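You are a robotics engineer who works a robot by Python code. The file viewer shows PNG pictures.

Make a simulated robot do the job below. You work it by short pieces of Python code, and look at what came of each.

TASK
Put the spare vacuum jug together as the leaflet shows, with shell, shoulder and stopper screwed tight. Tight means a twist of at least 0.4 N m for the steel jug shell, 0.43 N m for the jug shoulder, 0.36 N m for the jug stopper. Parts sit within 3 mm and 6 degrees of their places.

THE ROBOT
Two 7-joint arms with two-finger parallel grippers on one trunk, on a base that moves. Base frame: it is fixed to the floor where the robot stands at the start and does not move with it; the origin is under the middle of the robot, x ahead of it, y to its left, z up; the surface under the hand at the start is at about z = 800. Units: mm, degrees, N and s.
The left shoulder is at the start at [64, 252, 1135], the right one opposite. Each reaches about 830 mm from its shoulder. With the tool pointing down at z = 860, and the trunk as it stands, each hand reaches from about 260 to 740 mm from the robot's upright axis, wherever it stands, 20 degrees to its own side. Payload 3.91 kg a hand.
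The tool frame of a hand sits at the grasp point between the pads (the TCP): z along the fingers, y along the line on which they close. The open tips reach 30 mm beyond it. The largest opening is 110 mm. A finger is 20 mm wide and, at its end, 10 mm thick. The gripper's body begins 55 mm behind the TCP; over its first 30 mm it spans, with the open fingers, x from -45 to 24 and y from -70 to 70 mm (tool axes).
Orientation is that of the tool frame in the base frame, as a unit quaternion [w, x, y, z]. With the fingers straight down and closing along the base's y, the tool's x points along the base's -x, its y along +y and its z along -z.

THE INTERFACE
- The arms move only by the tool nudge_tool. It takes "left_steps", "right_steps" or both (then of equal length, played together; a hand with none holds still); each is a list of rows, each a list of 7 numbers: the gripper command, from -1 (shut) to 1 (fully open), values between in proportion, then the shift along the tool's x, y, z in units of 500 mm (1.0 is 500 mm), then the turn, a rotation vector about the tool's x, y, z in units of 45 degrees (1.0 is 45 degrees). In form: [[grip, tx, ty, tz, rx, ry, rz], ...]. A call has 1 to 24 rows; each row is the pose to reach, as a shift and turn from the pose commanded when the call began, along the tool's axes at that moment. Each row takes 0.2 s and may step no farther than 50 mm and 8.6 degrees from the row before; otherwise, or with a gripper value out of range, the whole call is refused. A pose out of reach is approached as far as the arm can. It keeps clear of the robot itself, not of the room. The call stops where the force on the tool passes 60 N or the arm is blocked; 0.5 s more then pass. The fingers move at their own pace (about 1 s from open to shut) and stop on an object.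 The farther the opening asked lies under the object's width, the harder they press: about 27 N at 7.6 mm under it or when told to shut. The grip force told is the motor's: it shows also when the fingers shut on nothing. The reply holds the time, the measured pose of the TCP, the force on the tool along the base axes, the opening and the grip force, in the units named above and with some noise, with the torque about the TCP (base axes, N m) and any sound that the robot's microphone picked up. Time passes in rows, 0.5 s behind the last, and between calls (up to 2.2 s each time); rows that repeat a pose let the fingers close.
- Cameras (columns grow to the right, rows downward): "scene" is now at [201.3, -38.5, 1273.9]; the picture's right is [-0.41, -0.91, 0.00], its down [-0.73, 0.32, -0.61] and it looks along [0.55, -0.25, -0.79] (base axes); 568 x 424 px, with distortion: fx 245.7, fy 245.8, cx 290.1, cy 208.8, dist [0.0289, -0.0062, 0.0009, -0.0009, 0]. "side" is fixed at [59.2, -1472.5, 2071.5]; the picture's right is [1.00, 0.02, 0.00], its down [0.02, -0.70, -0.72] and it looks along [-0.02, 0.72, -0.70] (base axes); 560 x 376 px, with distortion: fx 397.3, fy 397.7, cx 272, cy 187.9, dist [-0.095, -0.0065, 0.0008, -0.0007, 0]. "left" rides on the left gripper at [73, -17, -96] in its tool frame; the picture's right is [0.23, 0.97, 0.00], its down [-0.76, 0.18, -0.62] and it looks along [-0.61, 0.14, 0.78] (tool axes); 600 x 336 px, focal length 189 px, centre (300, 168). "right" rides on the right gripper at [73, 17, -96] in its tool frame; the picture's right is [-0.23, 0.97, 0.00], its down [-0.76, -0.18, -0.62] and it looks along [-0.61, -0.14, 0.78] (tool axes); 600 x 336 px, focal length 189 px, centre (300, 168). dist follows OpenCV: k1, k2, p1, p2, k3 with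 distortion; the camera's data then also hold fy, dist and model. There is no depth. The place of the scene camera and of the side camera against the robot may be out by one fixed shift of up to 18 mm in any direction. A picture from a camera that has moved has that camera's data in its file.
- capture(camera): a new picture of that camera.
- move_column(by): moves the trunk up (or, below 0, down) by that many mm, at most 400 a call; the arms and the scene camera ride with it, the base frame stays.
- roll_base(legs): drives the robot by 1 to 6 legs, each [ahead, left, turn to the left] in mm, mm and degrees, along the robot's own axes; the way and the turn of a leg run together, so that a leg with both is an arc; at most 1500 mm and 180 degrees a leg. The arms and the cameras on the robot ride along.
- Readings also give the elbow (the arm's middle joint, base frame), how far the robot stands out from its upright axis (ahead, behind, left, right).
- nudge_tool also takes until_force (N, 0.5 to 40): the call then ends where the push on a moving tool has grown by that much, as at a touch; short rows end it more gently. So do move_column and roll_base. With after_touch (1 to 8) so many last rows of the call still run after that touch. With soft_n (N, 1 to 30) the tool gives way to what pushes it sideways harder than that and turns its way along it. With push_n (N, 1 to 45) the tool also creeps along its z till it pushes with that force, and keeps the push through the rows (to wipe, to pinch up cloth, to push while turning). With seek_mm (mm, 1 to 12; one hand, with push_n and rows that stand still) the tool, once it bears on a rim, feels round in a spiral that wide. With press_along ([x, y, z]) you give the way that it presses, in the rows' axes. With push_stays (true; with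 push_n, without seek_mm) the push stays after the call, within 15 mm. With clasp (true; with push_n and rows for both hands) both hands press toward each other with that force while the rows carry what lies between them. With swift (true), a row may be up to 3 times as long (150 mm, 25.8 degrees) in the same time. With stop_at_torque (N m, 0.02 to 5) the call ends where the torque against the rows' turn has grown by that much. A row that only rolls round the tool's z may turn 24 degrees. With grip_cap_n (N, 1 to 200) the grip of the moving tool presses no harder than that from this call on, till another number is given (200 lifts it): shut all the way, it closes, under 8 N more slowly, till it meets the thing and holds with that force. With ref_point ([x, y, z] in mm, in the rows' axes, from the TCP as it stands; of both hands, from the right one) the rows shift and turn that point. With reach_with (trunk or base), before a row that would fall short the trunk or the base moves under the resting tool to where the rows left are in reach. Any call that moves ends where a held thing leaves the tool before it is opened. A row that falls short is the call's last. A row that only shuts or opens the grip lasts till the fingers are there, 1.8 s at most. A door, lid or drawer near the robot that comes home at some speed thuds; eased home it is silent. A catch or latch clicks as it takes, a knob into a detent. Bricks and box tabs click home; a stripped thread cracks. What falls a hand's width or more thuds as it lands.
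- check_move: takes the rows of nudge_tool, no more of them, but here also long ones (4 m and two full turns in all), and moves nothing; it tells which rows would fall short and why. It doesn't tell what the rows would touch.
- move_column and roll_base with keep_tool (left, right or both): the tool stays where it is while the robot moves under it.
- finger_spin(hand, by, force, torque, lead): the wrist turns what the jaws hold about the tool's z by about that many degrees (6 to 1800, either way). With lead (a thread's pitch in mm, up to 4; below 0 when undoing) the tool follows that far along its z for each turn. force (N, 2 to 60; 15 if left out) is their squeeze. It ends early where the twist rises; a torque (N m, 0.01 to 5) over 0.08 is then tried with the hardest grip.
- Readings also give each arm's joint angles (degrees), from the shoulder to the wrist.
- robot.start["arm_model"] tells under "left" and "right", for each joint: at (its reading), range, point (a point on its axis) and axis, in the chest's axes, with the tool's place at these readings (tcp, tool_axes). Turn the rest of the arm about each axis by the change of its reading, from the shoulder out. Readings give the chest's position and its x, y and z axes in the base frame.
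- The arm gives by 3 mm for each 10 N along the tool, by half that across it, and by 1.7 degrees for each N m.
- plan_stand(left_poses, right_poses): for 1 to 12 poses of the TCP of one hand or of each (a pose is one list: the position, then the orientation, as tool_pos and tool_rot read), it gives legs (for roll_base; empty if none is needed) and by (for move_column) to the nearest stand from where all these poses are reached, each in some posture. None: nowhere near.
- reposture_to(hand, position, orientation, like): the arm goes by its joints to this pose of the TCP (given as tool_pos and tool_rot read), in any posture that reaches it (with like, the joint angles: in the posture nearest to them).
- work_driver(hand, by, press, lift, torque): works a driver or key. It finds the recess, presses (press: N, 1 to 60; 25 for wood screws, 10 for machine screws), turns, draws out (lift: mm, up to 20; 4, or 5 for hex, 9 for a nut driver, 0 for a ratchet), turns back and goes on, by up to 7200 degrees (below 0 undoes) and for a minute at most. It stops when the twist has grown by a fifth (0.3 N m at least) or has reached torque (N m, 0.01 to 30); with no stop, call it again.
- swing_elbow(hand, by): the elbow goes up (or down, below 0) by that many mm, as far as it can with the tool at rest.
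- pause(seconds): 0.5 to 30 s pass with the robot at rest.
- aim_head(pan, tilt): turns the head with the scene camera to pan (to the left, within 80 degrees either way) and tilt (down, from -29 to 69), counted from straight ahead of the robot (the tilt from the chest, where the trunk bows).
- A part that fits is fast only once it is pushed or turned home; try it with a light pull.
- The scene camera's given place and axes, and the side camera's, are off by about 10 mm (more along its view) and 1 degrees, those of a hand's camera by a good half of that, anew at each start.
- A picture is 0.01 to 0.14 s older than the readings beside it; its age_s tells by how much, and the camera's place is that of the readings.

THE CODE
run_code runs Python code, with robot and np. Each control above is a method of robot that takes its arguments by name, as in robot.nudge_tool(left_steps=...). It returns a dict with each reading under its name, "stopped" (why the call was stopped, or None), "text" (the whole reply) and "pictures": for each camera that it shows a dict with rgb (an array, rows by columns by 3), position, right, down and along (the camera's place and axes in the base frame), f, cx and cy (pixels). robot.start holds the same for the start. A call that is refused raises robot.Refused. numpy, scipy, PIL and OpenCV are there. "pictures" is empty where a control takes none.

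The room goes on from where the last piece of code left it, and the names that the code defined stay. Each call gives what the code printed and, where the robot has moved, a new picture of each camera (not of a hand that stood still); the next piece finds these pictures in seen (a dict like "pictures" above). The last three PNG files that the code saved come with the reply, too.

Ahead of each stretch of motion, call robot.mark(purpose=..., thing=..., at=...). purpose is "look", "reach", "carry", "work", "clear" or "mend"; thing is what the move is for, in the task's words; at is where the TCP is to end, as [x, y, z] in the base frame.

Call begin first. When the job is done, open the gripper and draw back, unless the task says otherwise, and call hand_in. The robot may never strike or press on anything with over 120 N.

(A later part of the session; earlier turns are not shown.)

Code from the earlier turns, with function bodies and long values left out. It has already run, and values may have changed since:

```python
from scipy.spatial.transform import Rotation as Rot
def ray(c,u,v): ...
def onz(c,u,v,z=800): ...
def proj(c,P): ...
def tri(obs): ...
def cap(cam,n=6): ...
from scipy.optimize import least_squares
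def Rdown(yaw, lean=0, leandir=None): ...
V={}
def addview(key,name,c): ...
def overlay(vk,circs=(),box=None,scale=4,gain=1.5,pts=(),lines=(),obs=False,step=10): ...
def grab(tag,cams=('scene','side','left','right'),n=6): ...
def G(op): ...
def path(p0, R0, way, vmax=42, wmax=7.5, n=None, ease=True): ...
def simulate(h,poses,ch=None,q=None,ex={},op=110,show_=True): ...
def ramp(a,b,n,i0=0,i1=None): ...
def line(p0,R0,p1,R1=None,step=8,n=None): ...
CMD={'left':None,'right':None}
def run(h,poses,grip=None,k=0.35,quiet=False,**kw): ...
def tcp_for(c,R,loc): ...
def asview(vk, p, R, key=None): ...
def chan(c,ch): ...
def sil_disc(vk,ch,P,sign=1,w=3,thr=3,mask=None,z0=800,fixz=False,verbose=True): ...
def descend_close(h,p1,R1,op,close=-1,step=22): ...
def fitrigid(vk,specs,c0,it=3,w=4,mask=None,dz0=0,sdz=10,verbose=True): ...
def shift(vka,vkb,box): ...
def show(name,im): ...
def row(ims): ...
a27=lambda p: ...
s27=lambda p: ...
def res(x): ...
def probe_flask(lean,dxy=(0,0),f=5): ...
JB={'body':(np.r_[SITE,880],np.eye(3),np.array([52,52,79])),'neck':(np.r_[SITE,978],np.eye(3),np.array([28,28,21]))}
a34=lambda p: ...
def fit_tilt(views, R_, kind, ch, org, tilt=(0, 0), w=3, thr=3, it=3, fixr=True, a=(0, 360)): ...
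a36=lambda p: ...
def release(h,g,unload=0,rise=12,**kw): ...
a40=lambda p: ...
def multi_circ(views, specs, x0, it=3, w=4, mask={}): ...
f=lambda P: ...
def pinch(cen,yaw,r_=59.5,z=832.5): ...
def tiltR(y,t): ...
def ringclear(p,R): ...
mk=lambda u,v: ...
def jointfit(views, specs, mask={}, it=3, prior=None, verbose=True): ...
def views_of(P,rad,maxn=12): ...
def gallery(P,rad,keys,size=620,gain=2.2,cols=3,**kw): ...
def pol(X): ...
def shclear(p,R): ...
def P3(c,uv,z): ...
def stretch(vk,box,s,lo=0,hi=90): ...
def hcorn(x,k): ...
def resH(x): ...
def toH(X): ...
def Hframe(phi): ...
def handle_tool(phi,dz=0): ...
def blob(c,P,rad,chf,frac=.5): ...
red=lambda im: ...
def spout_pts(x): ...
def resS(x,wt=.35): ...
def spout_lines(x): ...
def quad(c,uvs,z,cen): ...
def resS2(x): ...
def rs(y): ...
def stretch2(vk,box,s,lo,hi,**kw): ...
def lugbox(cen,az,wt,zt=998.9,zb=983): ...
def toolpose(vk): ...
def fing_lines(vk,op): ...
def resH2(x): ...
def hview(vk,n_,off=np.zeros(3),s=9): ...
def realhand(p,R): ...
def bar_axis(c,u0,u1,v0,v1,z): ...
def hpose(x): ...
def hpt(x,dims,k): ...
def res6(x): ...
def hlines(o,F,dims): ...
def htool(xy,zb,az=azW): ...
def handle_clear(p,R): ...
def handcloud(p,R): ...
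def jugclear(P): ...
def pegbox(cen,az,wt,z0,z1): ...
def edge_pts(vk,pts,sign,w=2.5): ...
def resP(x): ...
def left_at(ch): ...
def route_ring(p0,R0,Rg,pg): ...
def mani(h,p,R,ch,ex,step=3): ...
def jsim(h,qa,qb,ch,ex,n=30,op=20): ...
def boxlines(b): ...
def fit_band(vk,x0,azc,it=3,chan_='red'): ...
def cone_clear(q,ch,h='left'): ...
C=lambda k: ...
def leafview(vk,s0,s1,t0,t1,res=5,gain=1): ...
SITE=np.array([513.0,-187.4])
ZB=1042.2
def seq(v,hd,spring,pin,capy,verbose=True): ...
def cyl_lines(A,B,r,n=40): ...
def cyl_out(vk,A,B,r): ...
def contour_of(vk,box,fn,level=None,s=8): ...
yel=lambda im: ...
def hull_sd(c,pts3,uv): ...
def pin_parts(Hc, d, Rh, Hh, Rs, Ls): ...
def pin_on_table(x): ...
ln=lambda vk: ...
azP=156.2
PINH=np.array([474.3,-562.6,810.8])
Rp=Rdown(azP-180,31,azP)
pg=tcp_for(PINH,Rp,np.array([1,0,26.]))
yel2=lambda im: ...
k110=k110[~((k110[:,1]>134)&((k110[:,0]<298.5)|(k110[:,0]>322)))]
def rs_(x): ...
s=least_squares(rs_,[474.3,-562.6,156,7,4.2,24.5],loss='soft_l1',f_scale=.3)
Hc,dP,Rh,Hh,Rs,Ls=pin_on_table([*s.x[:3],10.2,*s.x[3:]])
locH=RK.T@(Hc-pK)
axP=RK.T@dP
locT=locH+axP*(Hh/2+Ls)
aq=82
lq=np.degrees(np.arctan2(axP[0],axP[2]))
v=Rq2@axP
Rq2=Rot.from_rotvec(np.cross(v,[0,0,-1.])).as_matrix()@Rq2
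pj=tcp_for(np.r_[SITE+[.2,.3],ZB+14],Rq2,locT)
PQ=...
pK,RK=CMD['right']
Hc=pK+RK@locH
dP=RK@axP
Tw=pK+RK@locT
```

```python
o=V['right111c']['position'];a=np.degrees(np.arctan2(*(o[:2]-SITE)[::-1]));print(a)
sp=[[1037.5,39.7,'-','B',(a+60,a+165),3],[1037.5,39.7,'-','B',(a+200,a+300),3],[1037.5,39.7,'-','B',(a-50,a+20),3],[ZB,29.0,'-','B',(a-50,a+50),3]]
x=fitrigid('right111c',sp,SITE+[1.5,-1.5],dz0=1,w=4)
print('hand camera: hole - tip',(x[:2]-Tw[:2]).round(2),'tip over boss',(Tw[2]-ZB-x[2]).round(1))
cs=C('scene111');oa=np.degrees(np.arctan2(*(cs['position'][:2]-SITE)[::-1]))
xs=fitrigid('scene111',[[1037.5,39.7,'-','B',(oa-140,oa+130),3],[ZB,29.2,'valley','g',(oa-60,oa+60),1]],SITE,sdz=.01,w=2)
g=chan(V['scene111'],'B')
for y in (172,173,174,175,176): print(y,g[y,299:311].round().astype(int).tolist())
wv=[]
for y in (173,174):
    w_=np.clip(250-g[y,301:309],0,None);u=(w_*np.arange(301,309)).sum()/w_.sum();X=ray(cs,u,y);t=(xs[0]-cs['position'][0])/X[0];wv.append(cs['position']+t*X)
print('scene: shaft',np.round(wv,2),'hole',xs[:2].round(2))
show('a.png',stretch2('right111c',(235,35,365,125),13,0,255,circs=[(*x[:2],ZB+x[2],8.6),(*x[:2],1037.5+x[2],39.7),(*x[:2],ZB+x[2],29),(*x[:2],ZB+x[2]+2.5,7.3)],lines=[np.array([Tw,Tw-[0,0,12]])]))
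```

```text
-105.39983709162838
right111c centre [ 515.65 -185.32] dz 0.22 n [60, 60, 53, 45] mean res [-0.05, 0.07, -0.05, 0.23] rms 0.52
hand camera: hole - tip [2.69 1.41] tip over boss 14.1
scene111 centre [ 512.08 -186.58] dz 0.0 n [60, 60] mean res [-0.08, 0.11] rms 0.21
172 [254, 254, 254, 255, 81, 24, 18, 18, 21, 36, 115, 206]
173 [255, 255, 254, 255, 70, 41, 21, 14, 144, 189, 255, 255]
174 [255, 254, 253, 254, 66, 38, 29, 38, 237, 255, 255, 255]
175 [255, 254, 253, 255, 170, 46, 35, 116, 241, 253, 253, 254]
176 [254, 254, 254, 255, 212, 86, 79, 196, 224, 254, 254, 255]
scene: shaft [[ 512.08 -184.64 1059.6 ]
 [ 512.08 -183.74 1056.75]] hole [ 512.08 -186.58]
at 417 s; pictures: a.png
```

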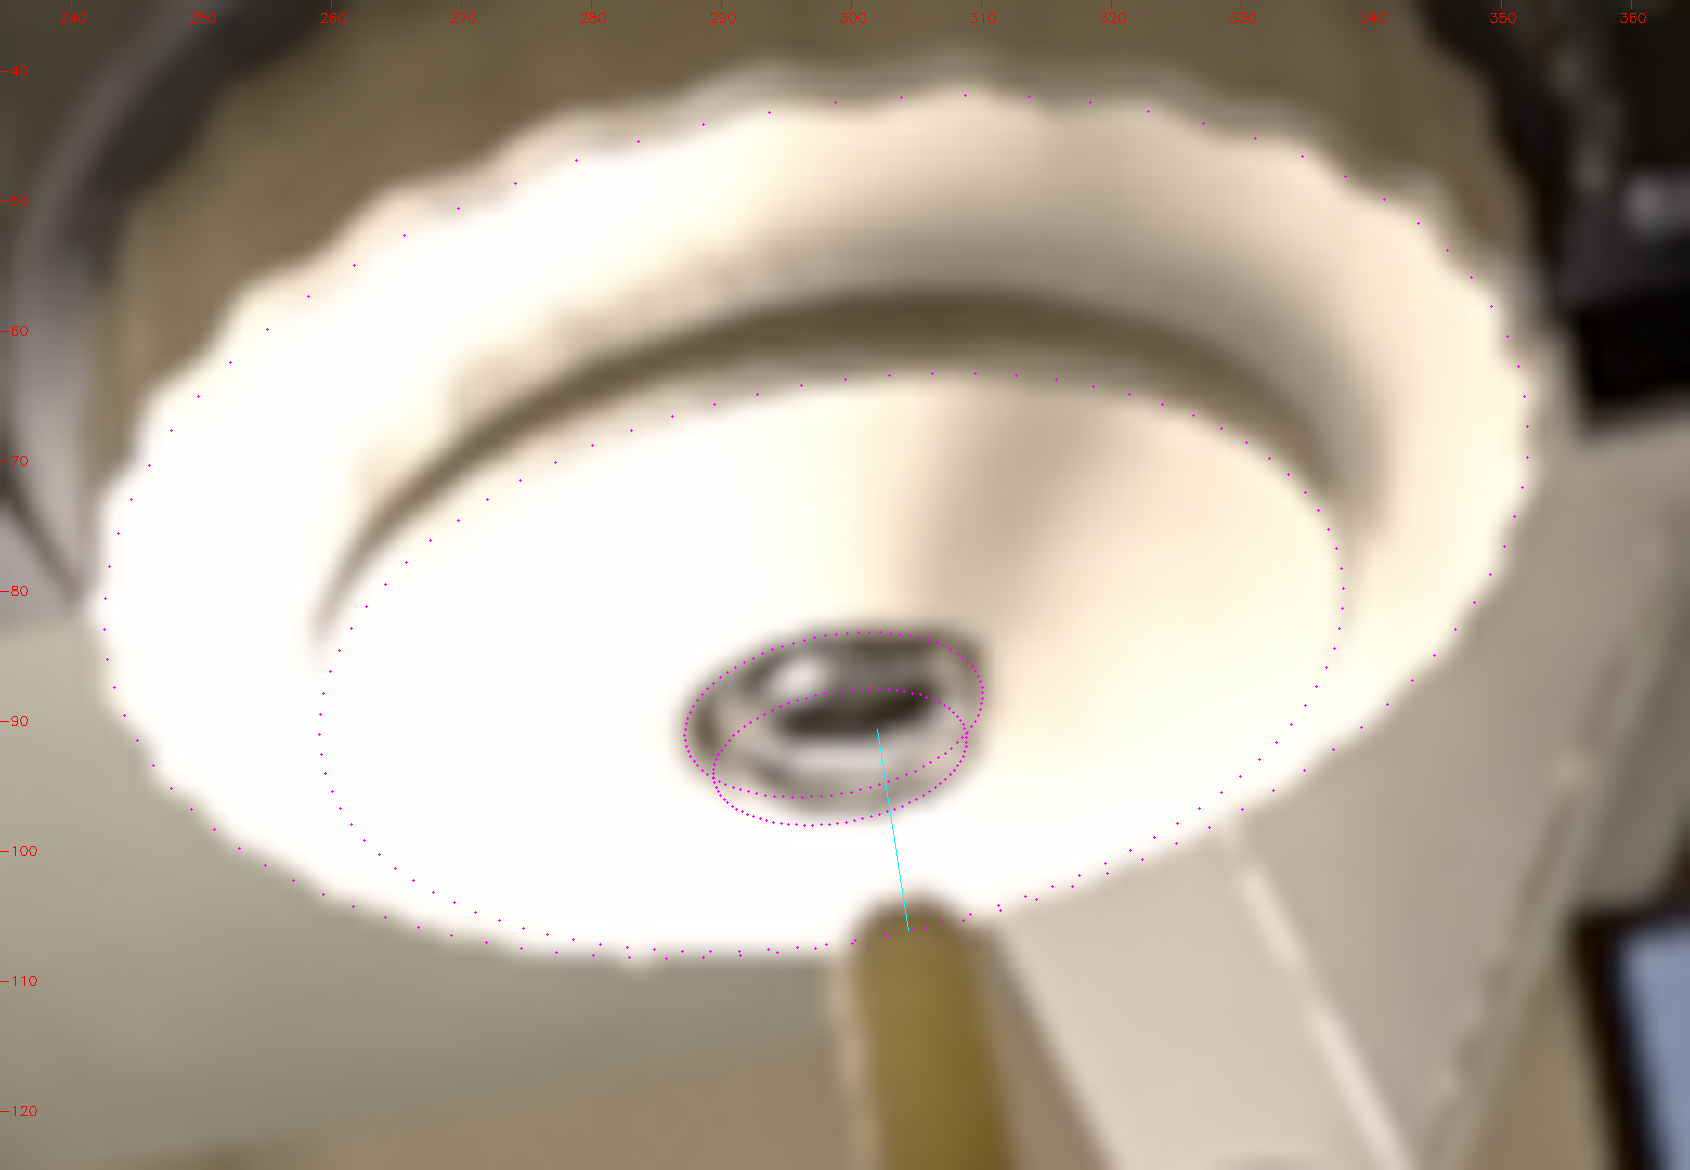

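```python
p0,R0=CMD['right'];p1=p0+[1.0,-2.6,-7]
r=run('right',line(p0,R0,p1,Rq2,n=3))
grab('112',('right',));addview('scene112','scene',cap('scene',16));asview('right112',*CMD['right'],key='right112c')
pK,RK=CMD['right'];Hc=pK+RK@locH;dP=RK@axP;Tw=pK+RK@locT;print(Tw.round(2))
x=fitrigid('right112c',sp,SITE+[1.5,0],dz0=0,w=4)
print('hand camera: hole - tip',(x[:2]-Tw[:2]).round(2),'tip over boss',(Tw[2]-ZB-x[2]).round(1))
g=chan(V['scene112'],'B')
for y in range(172,183): print(y,g[y,299:313].round().astype(int).tolist())
show('a.png',row([stretch2('right112c',(275,75,330,135),17,0,255,circs=[(*x[:2],ZB+x[2],8.6)],lines=[np.array([Tw,Tw-[0,0,7]])]),stretch2('scene112',(294,158,320,188),34,0,255)]))
```

```text
t 417.8 right tcp [ 510.7 -207.3 1098.5] err [-0.5 -0.4  1.9] [-0.3 -0.1 -0.1] rd-cam [-0.3  0.4  0.1]
  F [0.1, 0.3, -0.2] T [-0.01, -0.01, 0.0] open 20.1 grip 27.4 q [12, 83, -4, 127, 90, -49, -10] elbow [379, -624, 1216]
  | right joints allow a turn about the tool's z of: [180.0, -160.0]
[ 513.78 -189.52 1050.2 ]
right112c centre [ 514.22 -184.5 ] dz -0.02 n [60, 60, 56, 46] mean res [0.02, 0.03, 0.02, -0.0] rms 0.4
hand camera: hole - tip [0.44 5.02] tip over boss 8.0
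172 [255, 254, 255, 255, 255, 94, 13, 19, 22, 21, 20, 18, 9, 26]
173 [255, 255, 254, 255, 255, 224, 69, 14, 21, 20, 13, 10, 28, 166]
174 [255, 254, 254, 254, 254, 239, 106, 22, 16, 8, 22, 106, 213, 255]
175 [255, 254, 254, 254, 255, 236, 100, 26, 13, 46, 207, 240, 244, 242]
176 [254, 254, 255, 255, 202, 186, 82, 25, 19, 83, 233, 245, 236, 237]
177 [254, 252, 255, 177, 74, 65, 50, 34, 94, 156, 94, 192, 242, 235]
178 [252, 249, 253, 94, 121, 14, 18, 13, 44, 246, 116, 69, 200, 210]
179 [249, 244, 249, 100, 97, 90, 35, 0, 10, 165, 138, 100, 158, 116]
180 [247, 242, 243, 194, 88, 19, 61, 21, 19, 55, 64, 106, 124, 128]
181 [245, 240, 236, 241, 196, 118, 97, 63, 83, 95, 131, 130, 124, 131]
182 [245, 238, 232, 230, 229, 218, 203, 190, 174, 168, 179, 157, 127, 129]
at 418 s; pictures: scene, right, side, a.png
```

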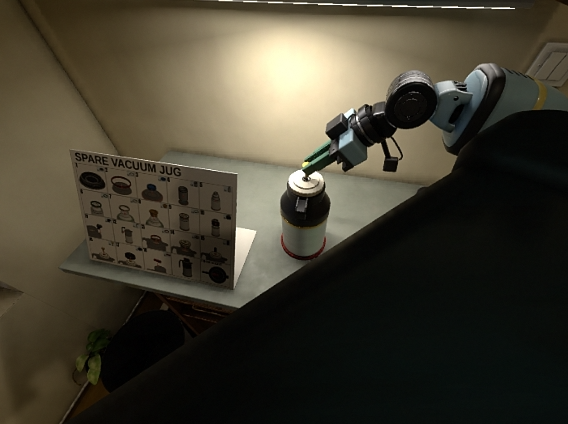

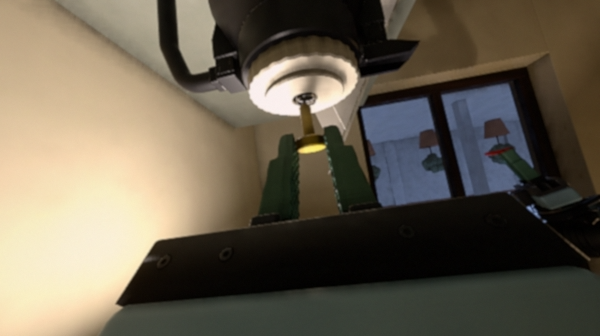

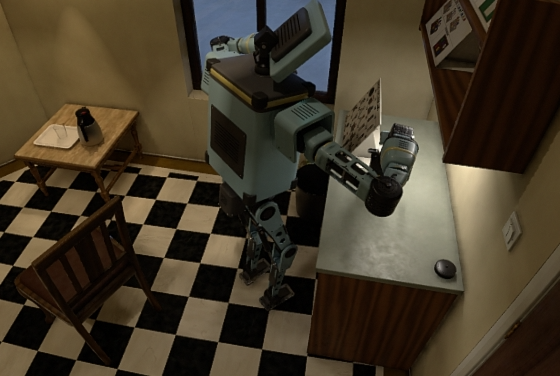

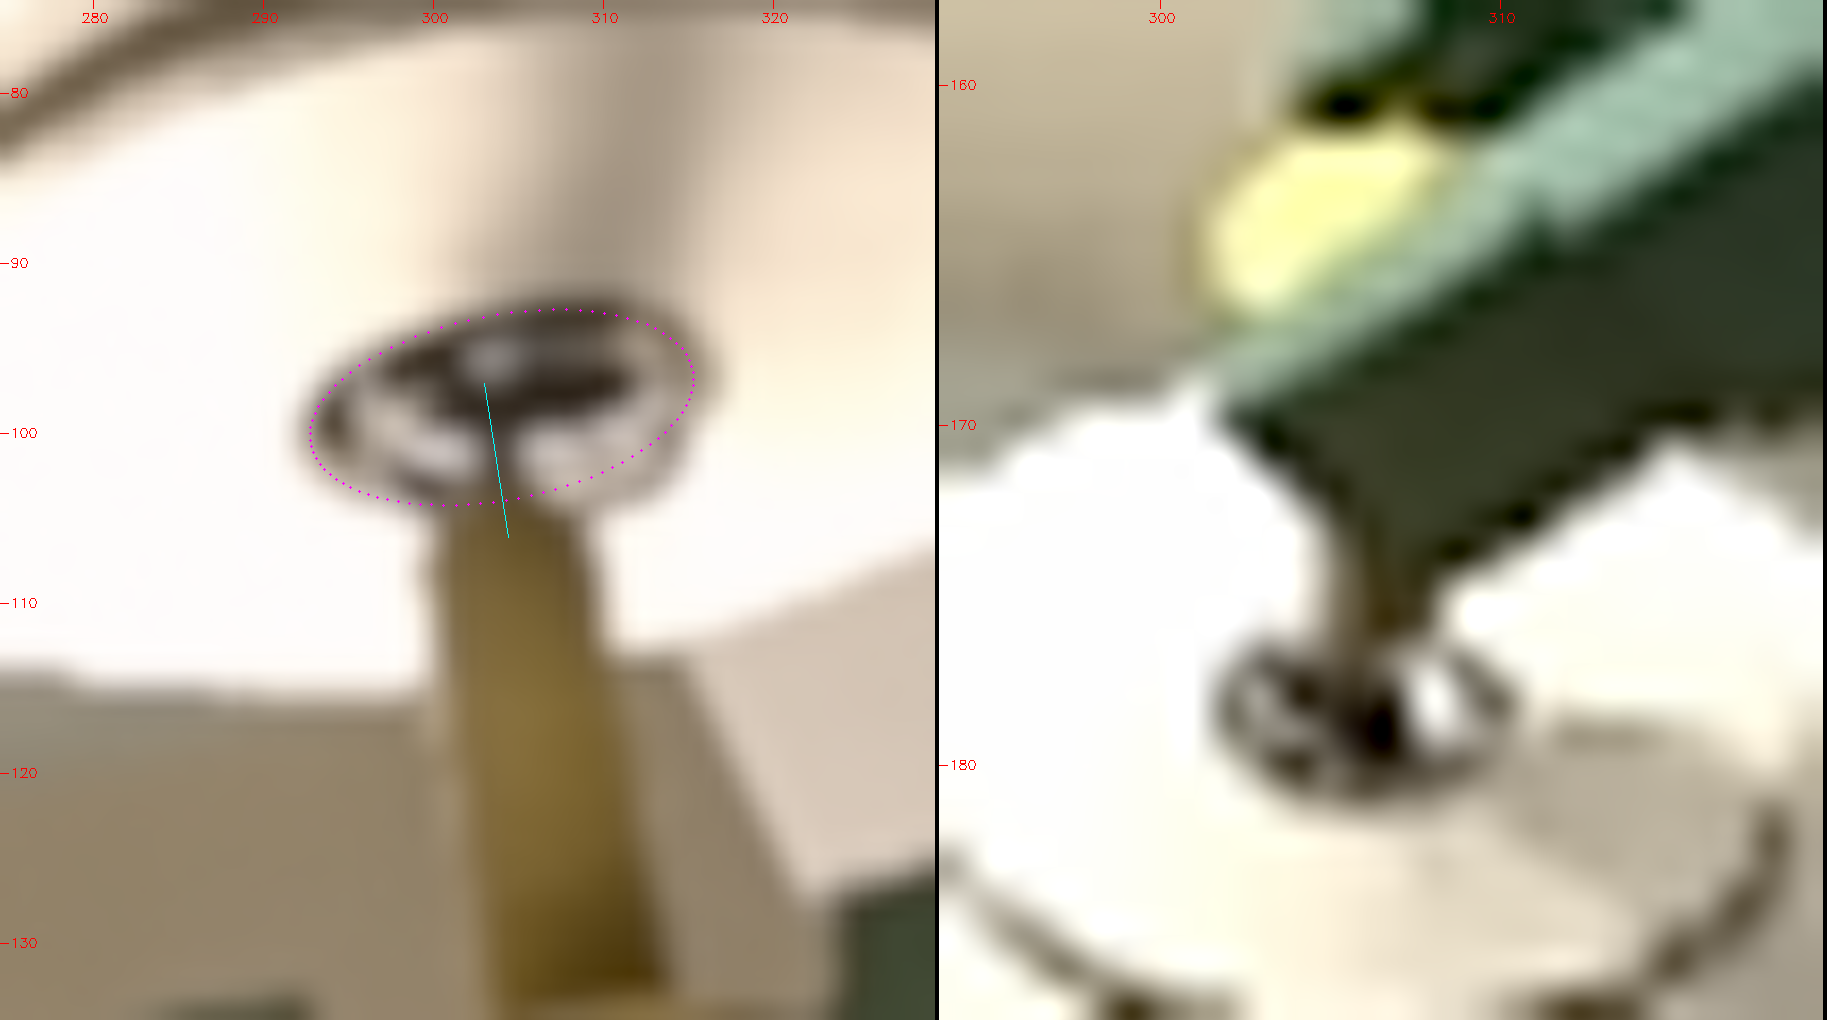

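```python
p0,R0=CMD['right'];p1=p0+[-.5,.6,0]
P=line(p0,R0,p1+[0,0,-2],Rq2,n=1)+line(p1+[0,0,-2],Rq2,p1+[0,0,-12],step=2)+line(p1+[0,0,-12],Rq2,p1+[0,0,-25],step=3.3)
r=run('right',P,until_force=3.2)
grab('113',('right','scene'));asview('right113',*CMD['right'],key='right113c')
pK,RK=CMD['right'];Tw=pK+RK@locT;print(Tw.round(2),'lowest finger corner',(pK+RK@np.array([10,0,30.])).round(1))
show('a.png',row([stretch2('right113c',(260,90,355,170),11,0,255),stretch2('scene113',(290,158,326,196),24,0,255)]))
```

```text
t 420.1 right tcp [ 511.8 -207.6 1072.4] err [ 1.3 -1.2  0.1] [ 0.3 -0.  -0. ] rd-cam [1.  1.9 1.3]
  F [-0.1, -1.1, 1.7] T [0.04, 0.05, 0.01] open 20.1 grip 26.4 q [9, 81, -6, 126, 88, -46, -12] elbow [378, -624, 1204]
  | right joints allow a turn about the tool's z of: [180.0, -160.0]
[ 513.71 -189.16 1025.31] lowest finger corner [ 513.4 -192.7 1044.1]
at 420 s; pictures: scene, right, side, a.png
```

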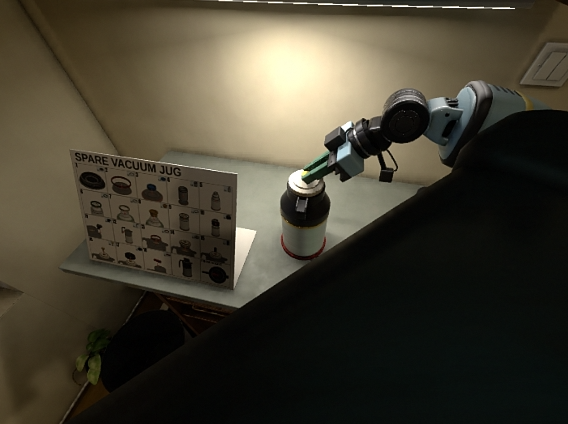

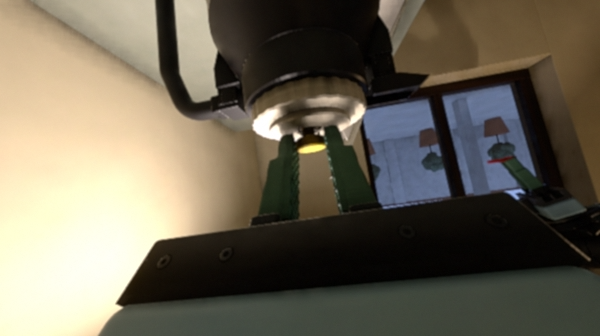

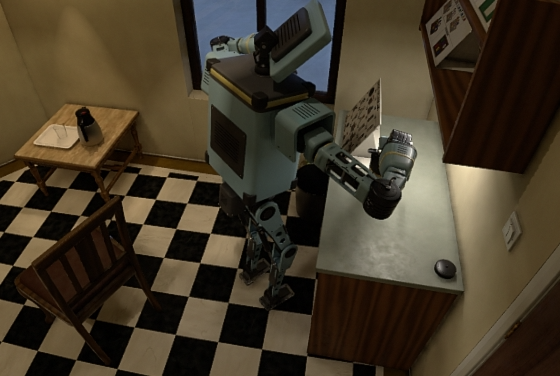

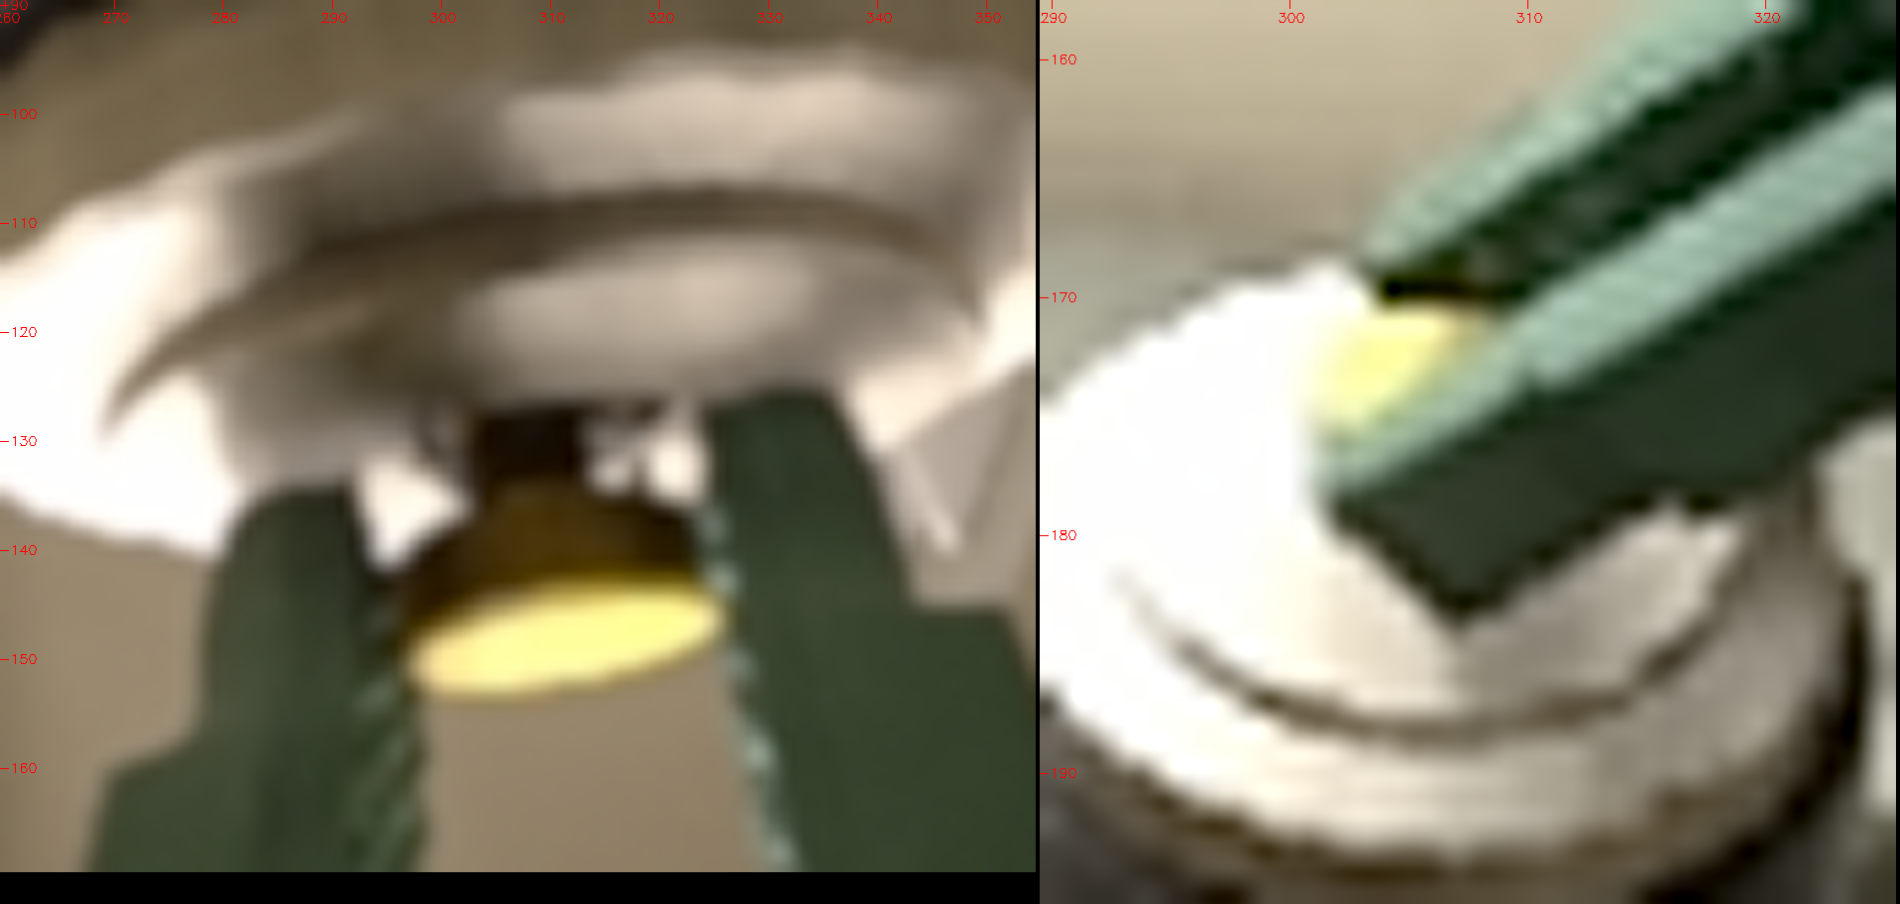

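```python
import inspect
grab('114',('scene','right','side'),8)
CAPP=np.array([695,-610,815.])
vs=views_of(CAPP,55,16)
for v in vs: print(v)
show('a.png',gallery(CAPP,60,[v[1] for v in vs[:9]]))
show('b.png',row([overlay('scene114',scale=2,gain=1.2,step=50),overlay('right114',scale=1,gain=1.2,step=50)]))
```

```text
(152, 'right69c', (0, 0, 212, 136), [-85, 48, 116])
(171, 'right68c', (25, 0, 224, 118), [-83, 47, 142])
(189, 'right104c', (348, 142, 477, 221), [-155, 54, 94])
(205, 'right103c', (341, 110, 453, 188), [-156, 64, 116])
(258, 'right74c', (16, 121, 160, 210), [-34, 219, 131])
(279, 'right57c', (0, 0, 119, 90), [-183, 78, 195])
(314, 'right102', (0, 0, 146, 66), [-160, 85, 257])
(331, 'right80', (0, 0, 120, 70), [-172, 115, 258])
(440, 'right20c', (523, 53, 600, 145), [-36, 366, 241])
(444, 'right22c', (503, 82, 600, 161), [-39, 372, 239])
(446, 'right18c', (515, 52, 600, 142), [-34, 366, 253])
(446, 'right19c', (515, 52, 600, 142), [-34, 366, 253])
(546, 'right41c', (0, 91, 72, 160), [-265, 388, 277])
(546, 'right42c', (0, 92, 73, 161), [-265, 388, 278])
(548, 'right56c', (186, 190, 232, 228), [-261, 389, 284])
(549, 'right30c', (1, 103, 88, 161), [-282, 392, 262])
at 420 s; pictures: a.png, b.png
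```

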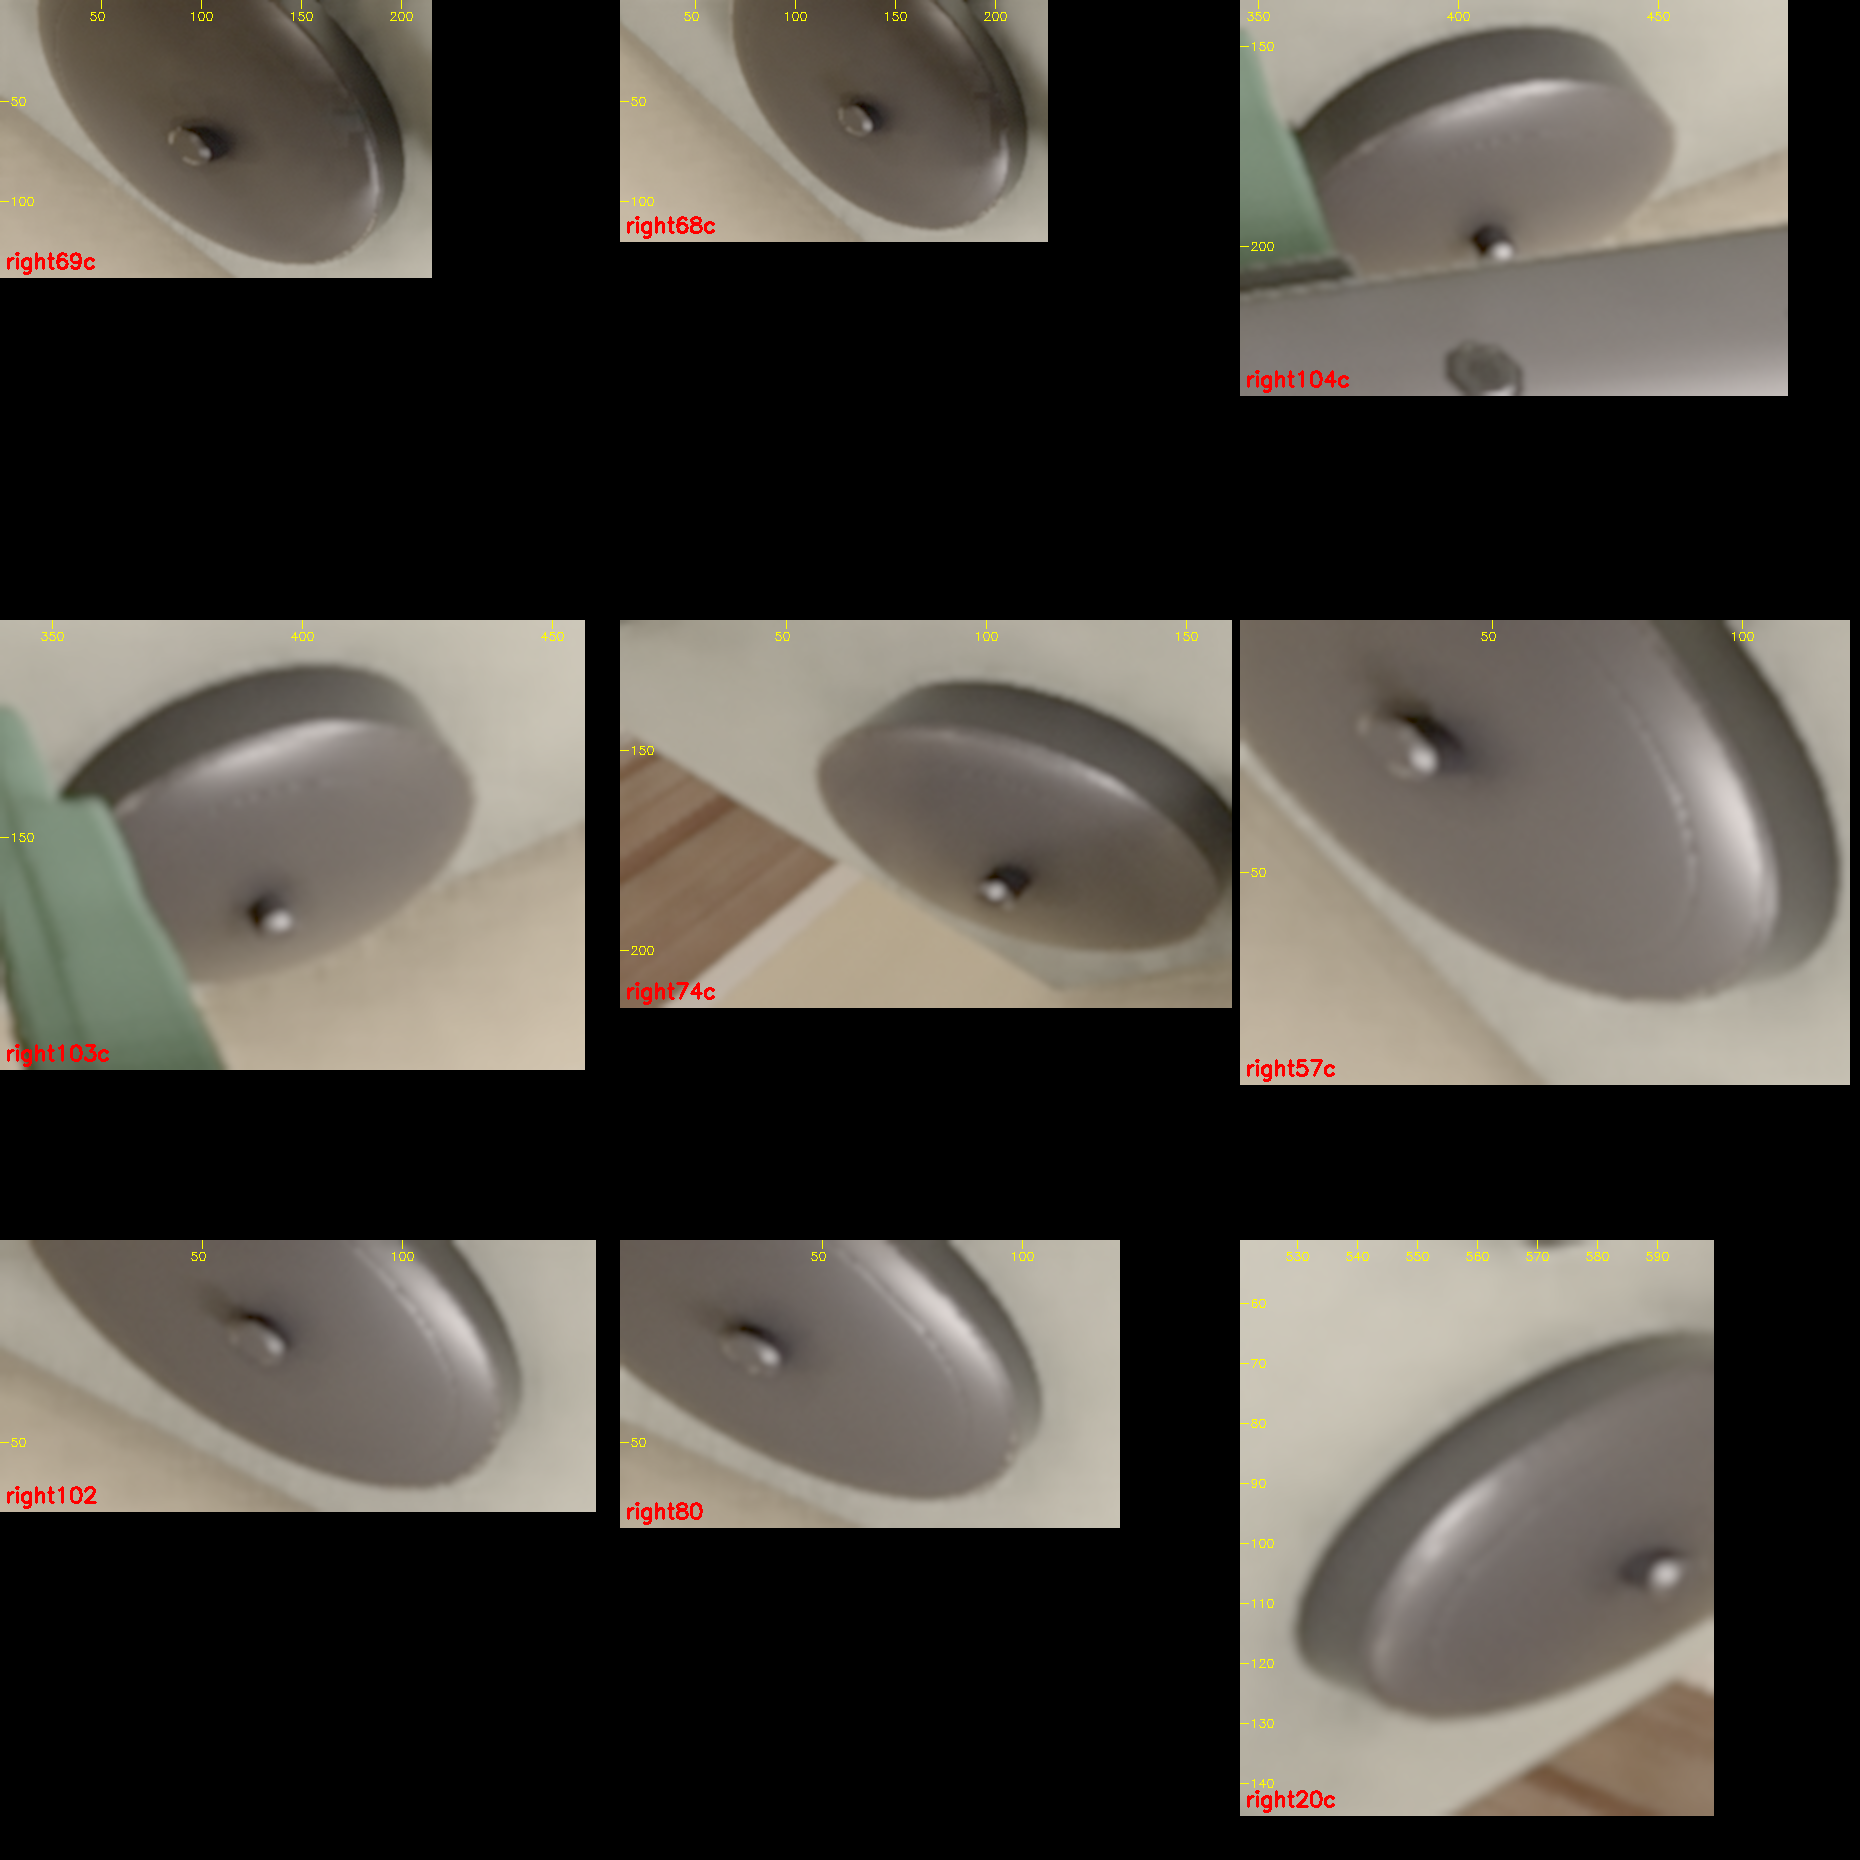

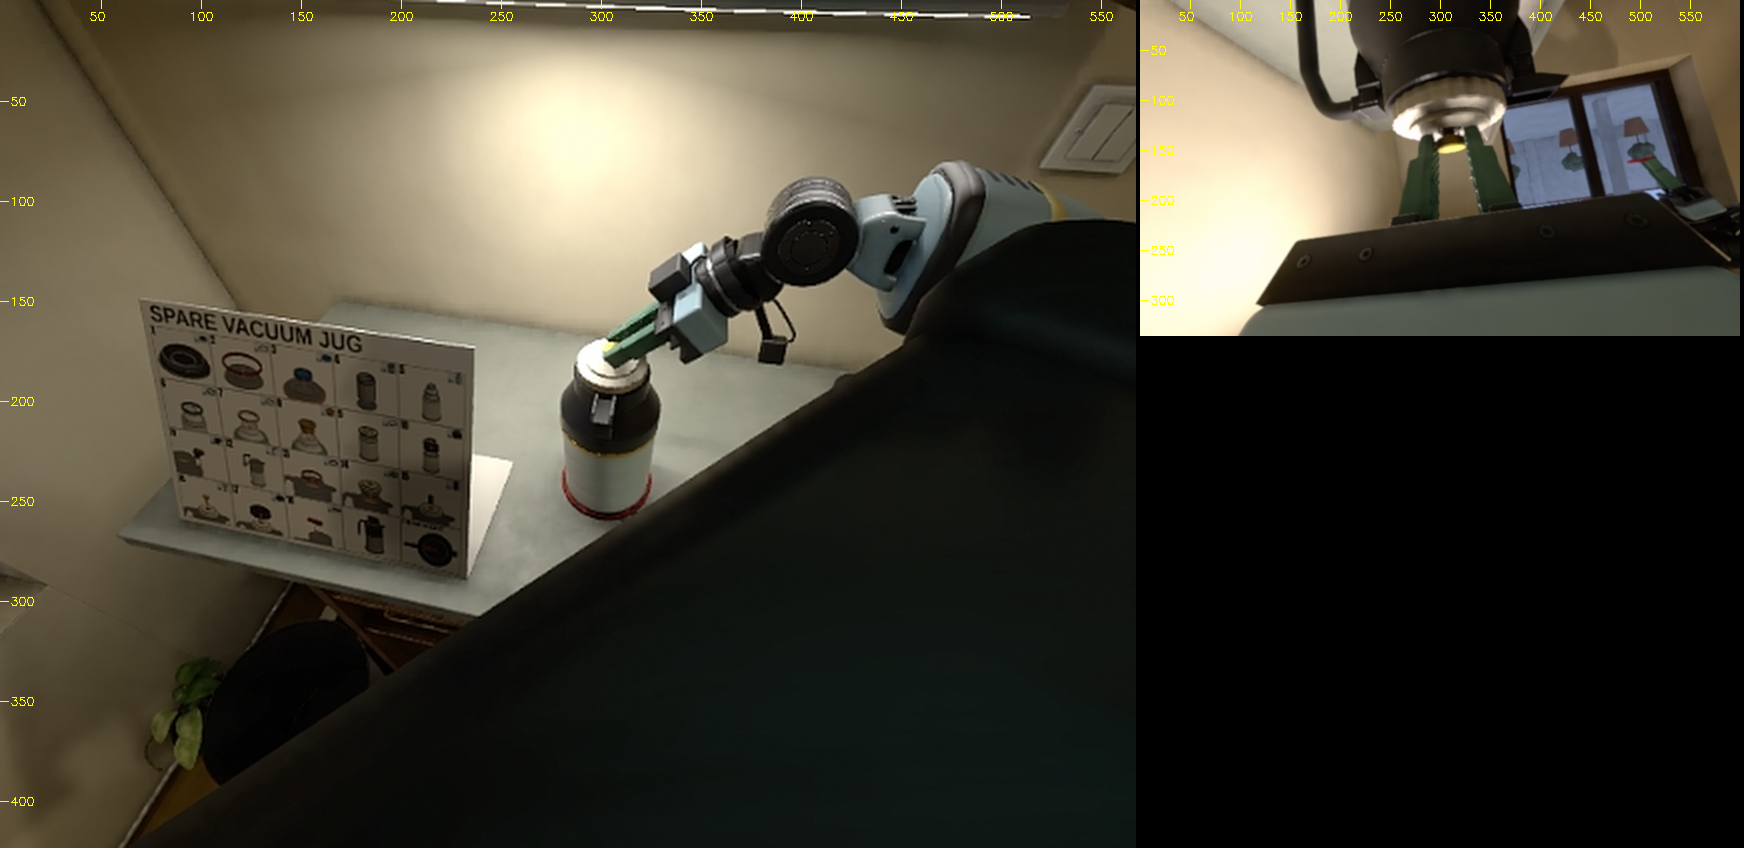

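```python
obs=[('right69c',95,72),('right68c',131,58),('right104c',410.5,201),('right103c',395,166.5),('right74c',102.5,185),('right57c',32,25),('right102',65,26),('right80',33,28)]
Pk=tri([(C(k),u,v) for k,u,v in obs]);print(Pk)
for k,u,v in obs:
    Pq=Pk[0] if isinstance(Pk,tuple) else Pk
    print(k,proj(C(k),Pq).round(1),u,v,onz(C(k),u,v,Pq[2]).round(1))
```

```text
(array([ 702.40344123, -608.87996654,  825.37084745]), [np.float64(0.9733790638679333), np.float64(0.25746531113698795), np.float64(2.2150467606325512), np.float64(2.0918902631608436), np.float64(0.8636622580594361), np.float64(1.4766130507495716), np.float64(2.4292385910613574), np.float64(1.5625390652318574)])
right69c [[97.6 73.5]] 95 72 [ 702.6 -609.9  825.4]
right68c [[131.5  58.3]] 131 58 [ 702.5 -609.2  825.4]
right104c [[412.5 199.2]] 410.5 201 [ 703.6 -611.4  825.4]
right103c [[397.2 165.6]] 395 166.5 [ 701.7 -610.8  825.4]
right74c [[102.7 185.9]] 102.5 185 [ 701.6 -607.7  825.4]
right57c [[29.1 22.9]] 32 25 [ 701.9 -607.3  825.4]
right102 [[61.3 23.3]] 65 26 [ 703.3 -606.6  825.4]
right80 [[30.4 26.2]] 33 28 [ 703.1 -607.5  825.4]
at 420 s; pictures: none, as the robot has not moved
```

```python
ks=['right69c','right68c','right104c','right103c','right74c','right57c']
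show('a.png',gallery([702.4,-608.9,812],55,ks,circs=[(702.4,-608.9,800,42),(702.4,-608.9,816,42),(702.4,-608.9,825.4,3)]))
for k in ks:
    try: sil_disc(k,'g',[702.4,-608.9,817,42],sign=-1,w=5,thr=4)
    except Exception as e: print(k,e)
```

```text
right69c [ 699.66 -607.96  816.39   38.53] [24, 40] 0.17
right68c [ 700.55 -607.31  816.72   38.76] [22, 41] 0.18
right104c [ 699.38 -610.73  816.11   38.85] [30, 21] 0.33
right103c [ 698.8  -610.33  816.18   38.79] [30, 34] 0.2
right74c [ 701.15 -603.62  816.45   37.92] [38, 49] 0.32
right57c [ 698.1  -605.7   816.55   38.3 ] [24, 25] 0.16
at 420 s; pictures: a.png
```

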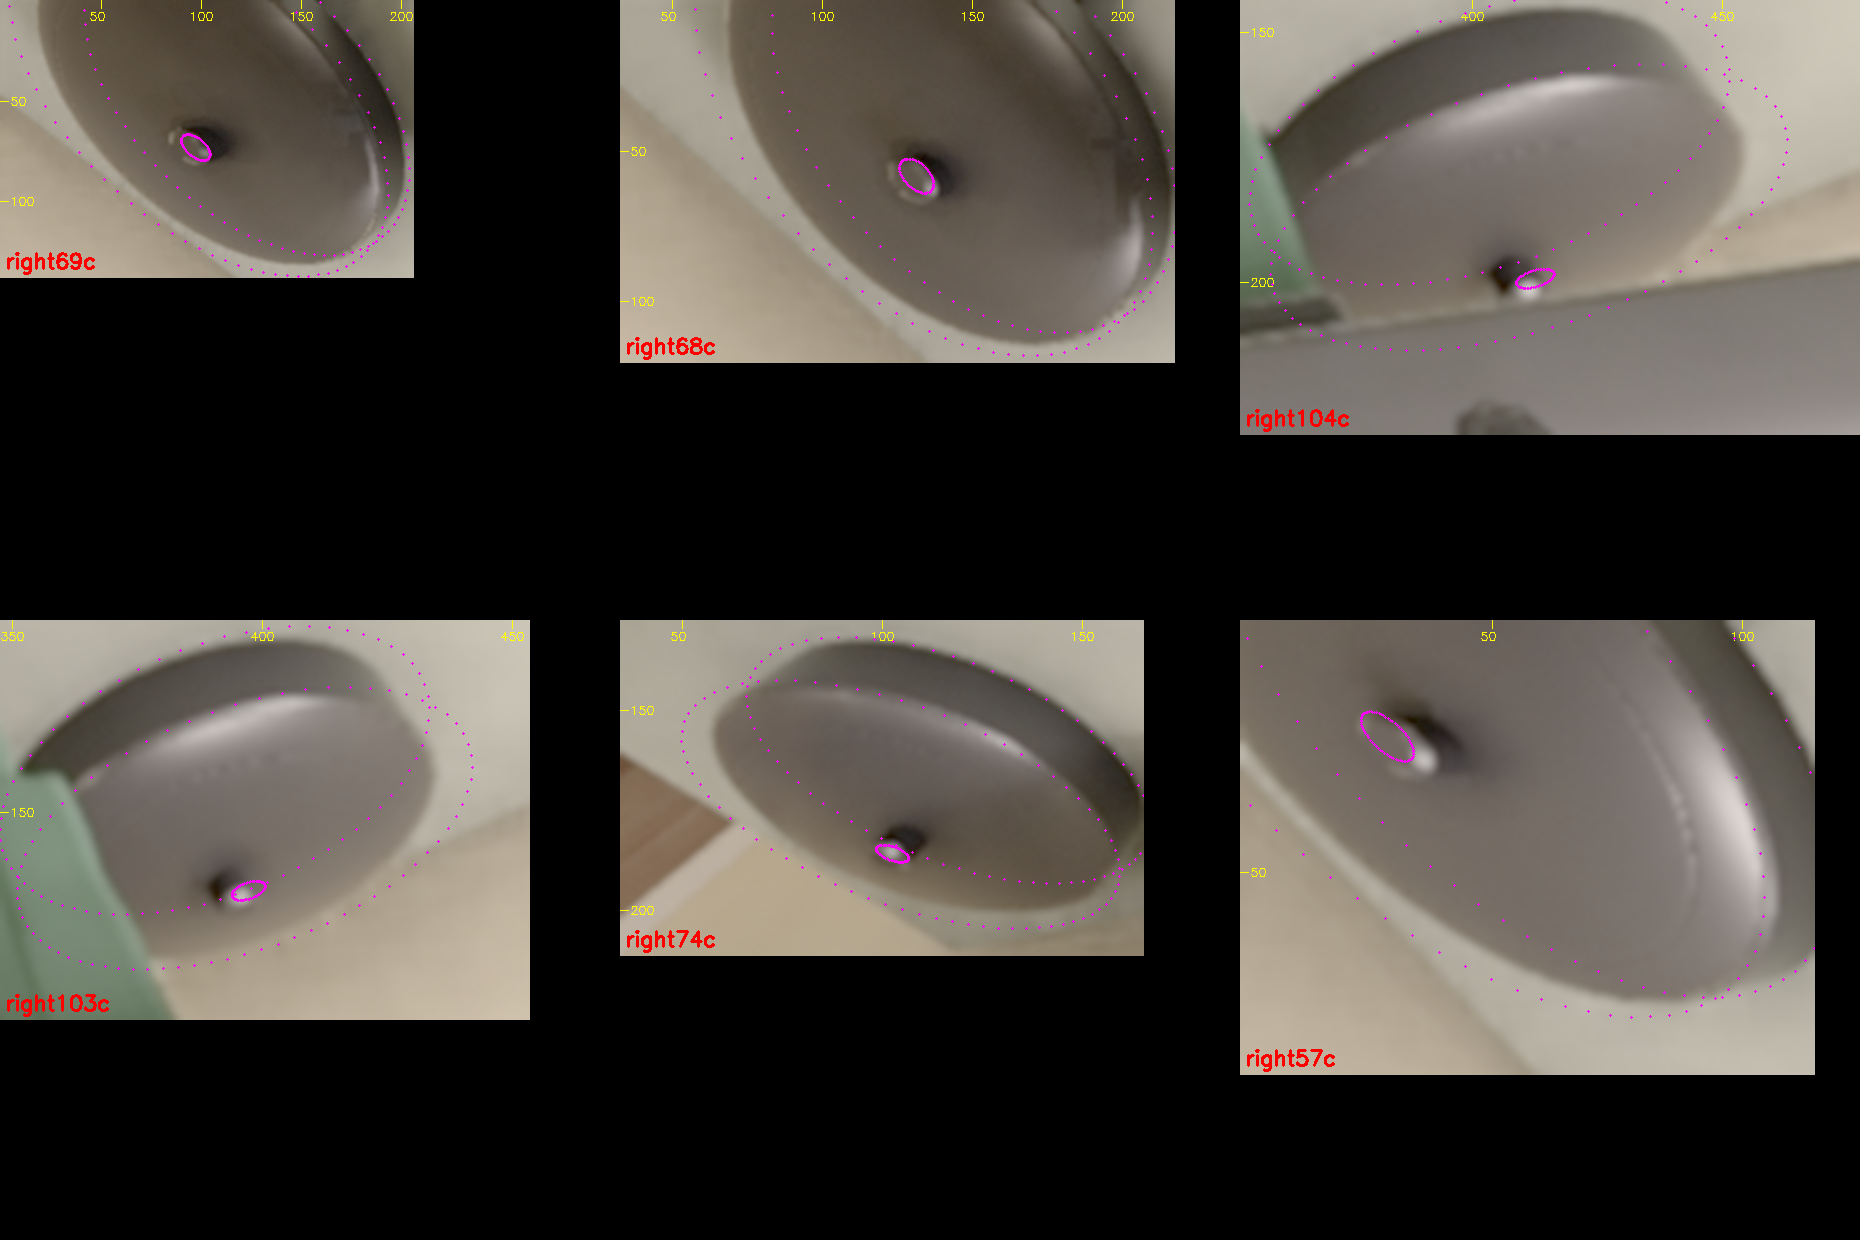

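```python
p0,R0=CMD['right']
p1=p0-R0[:,2]*26+np.array([0,0,8.])
robot.mark(purpose='clear',thing='yellow valve pin',at=p1.round(0).tolist())
poses=[(p0,R0)]*2+path(p0,R0,[(p0-R0[:,2]*8+[0,0,4.],R0),(p1,R0)],vmax=12)
r=run('right',poses,[G(32)]*2+ramp(G(32),G(44),len(poses)-2))
grab('115',('scene','right'),10);asview('right115',*CMD['right'],key='right115c')
show('a.png',row([overlay('right115c',box=(240,70,380,190),scale=7,gain=1.2),overlay('scene115',box=(276,150,346,210),scale=12,gain=1.1)]))
```

```text
t 421.9 right tcp [ 508.1 -224.7 1097.5] err [-0.   0.4 -1. ] [-0.2  0.2 -0.1] rd-cam [ 0.3 -0.6  1.3]
  F [-0.3, -0.5, -0.7] T [0.02, -0.01, 0.03] open 44.5 grip 0.1 q [-6, 78, 16, 128, 91, -54, -14] elbow [358, -637, 1196]
  | right joints allow a turn about the tool's z of: [180.0, -150.0]
at 422 s; pictures: scene, right, side, a.png
```

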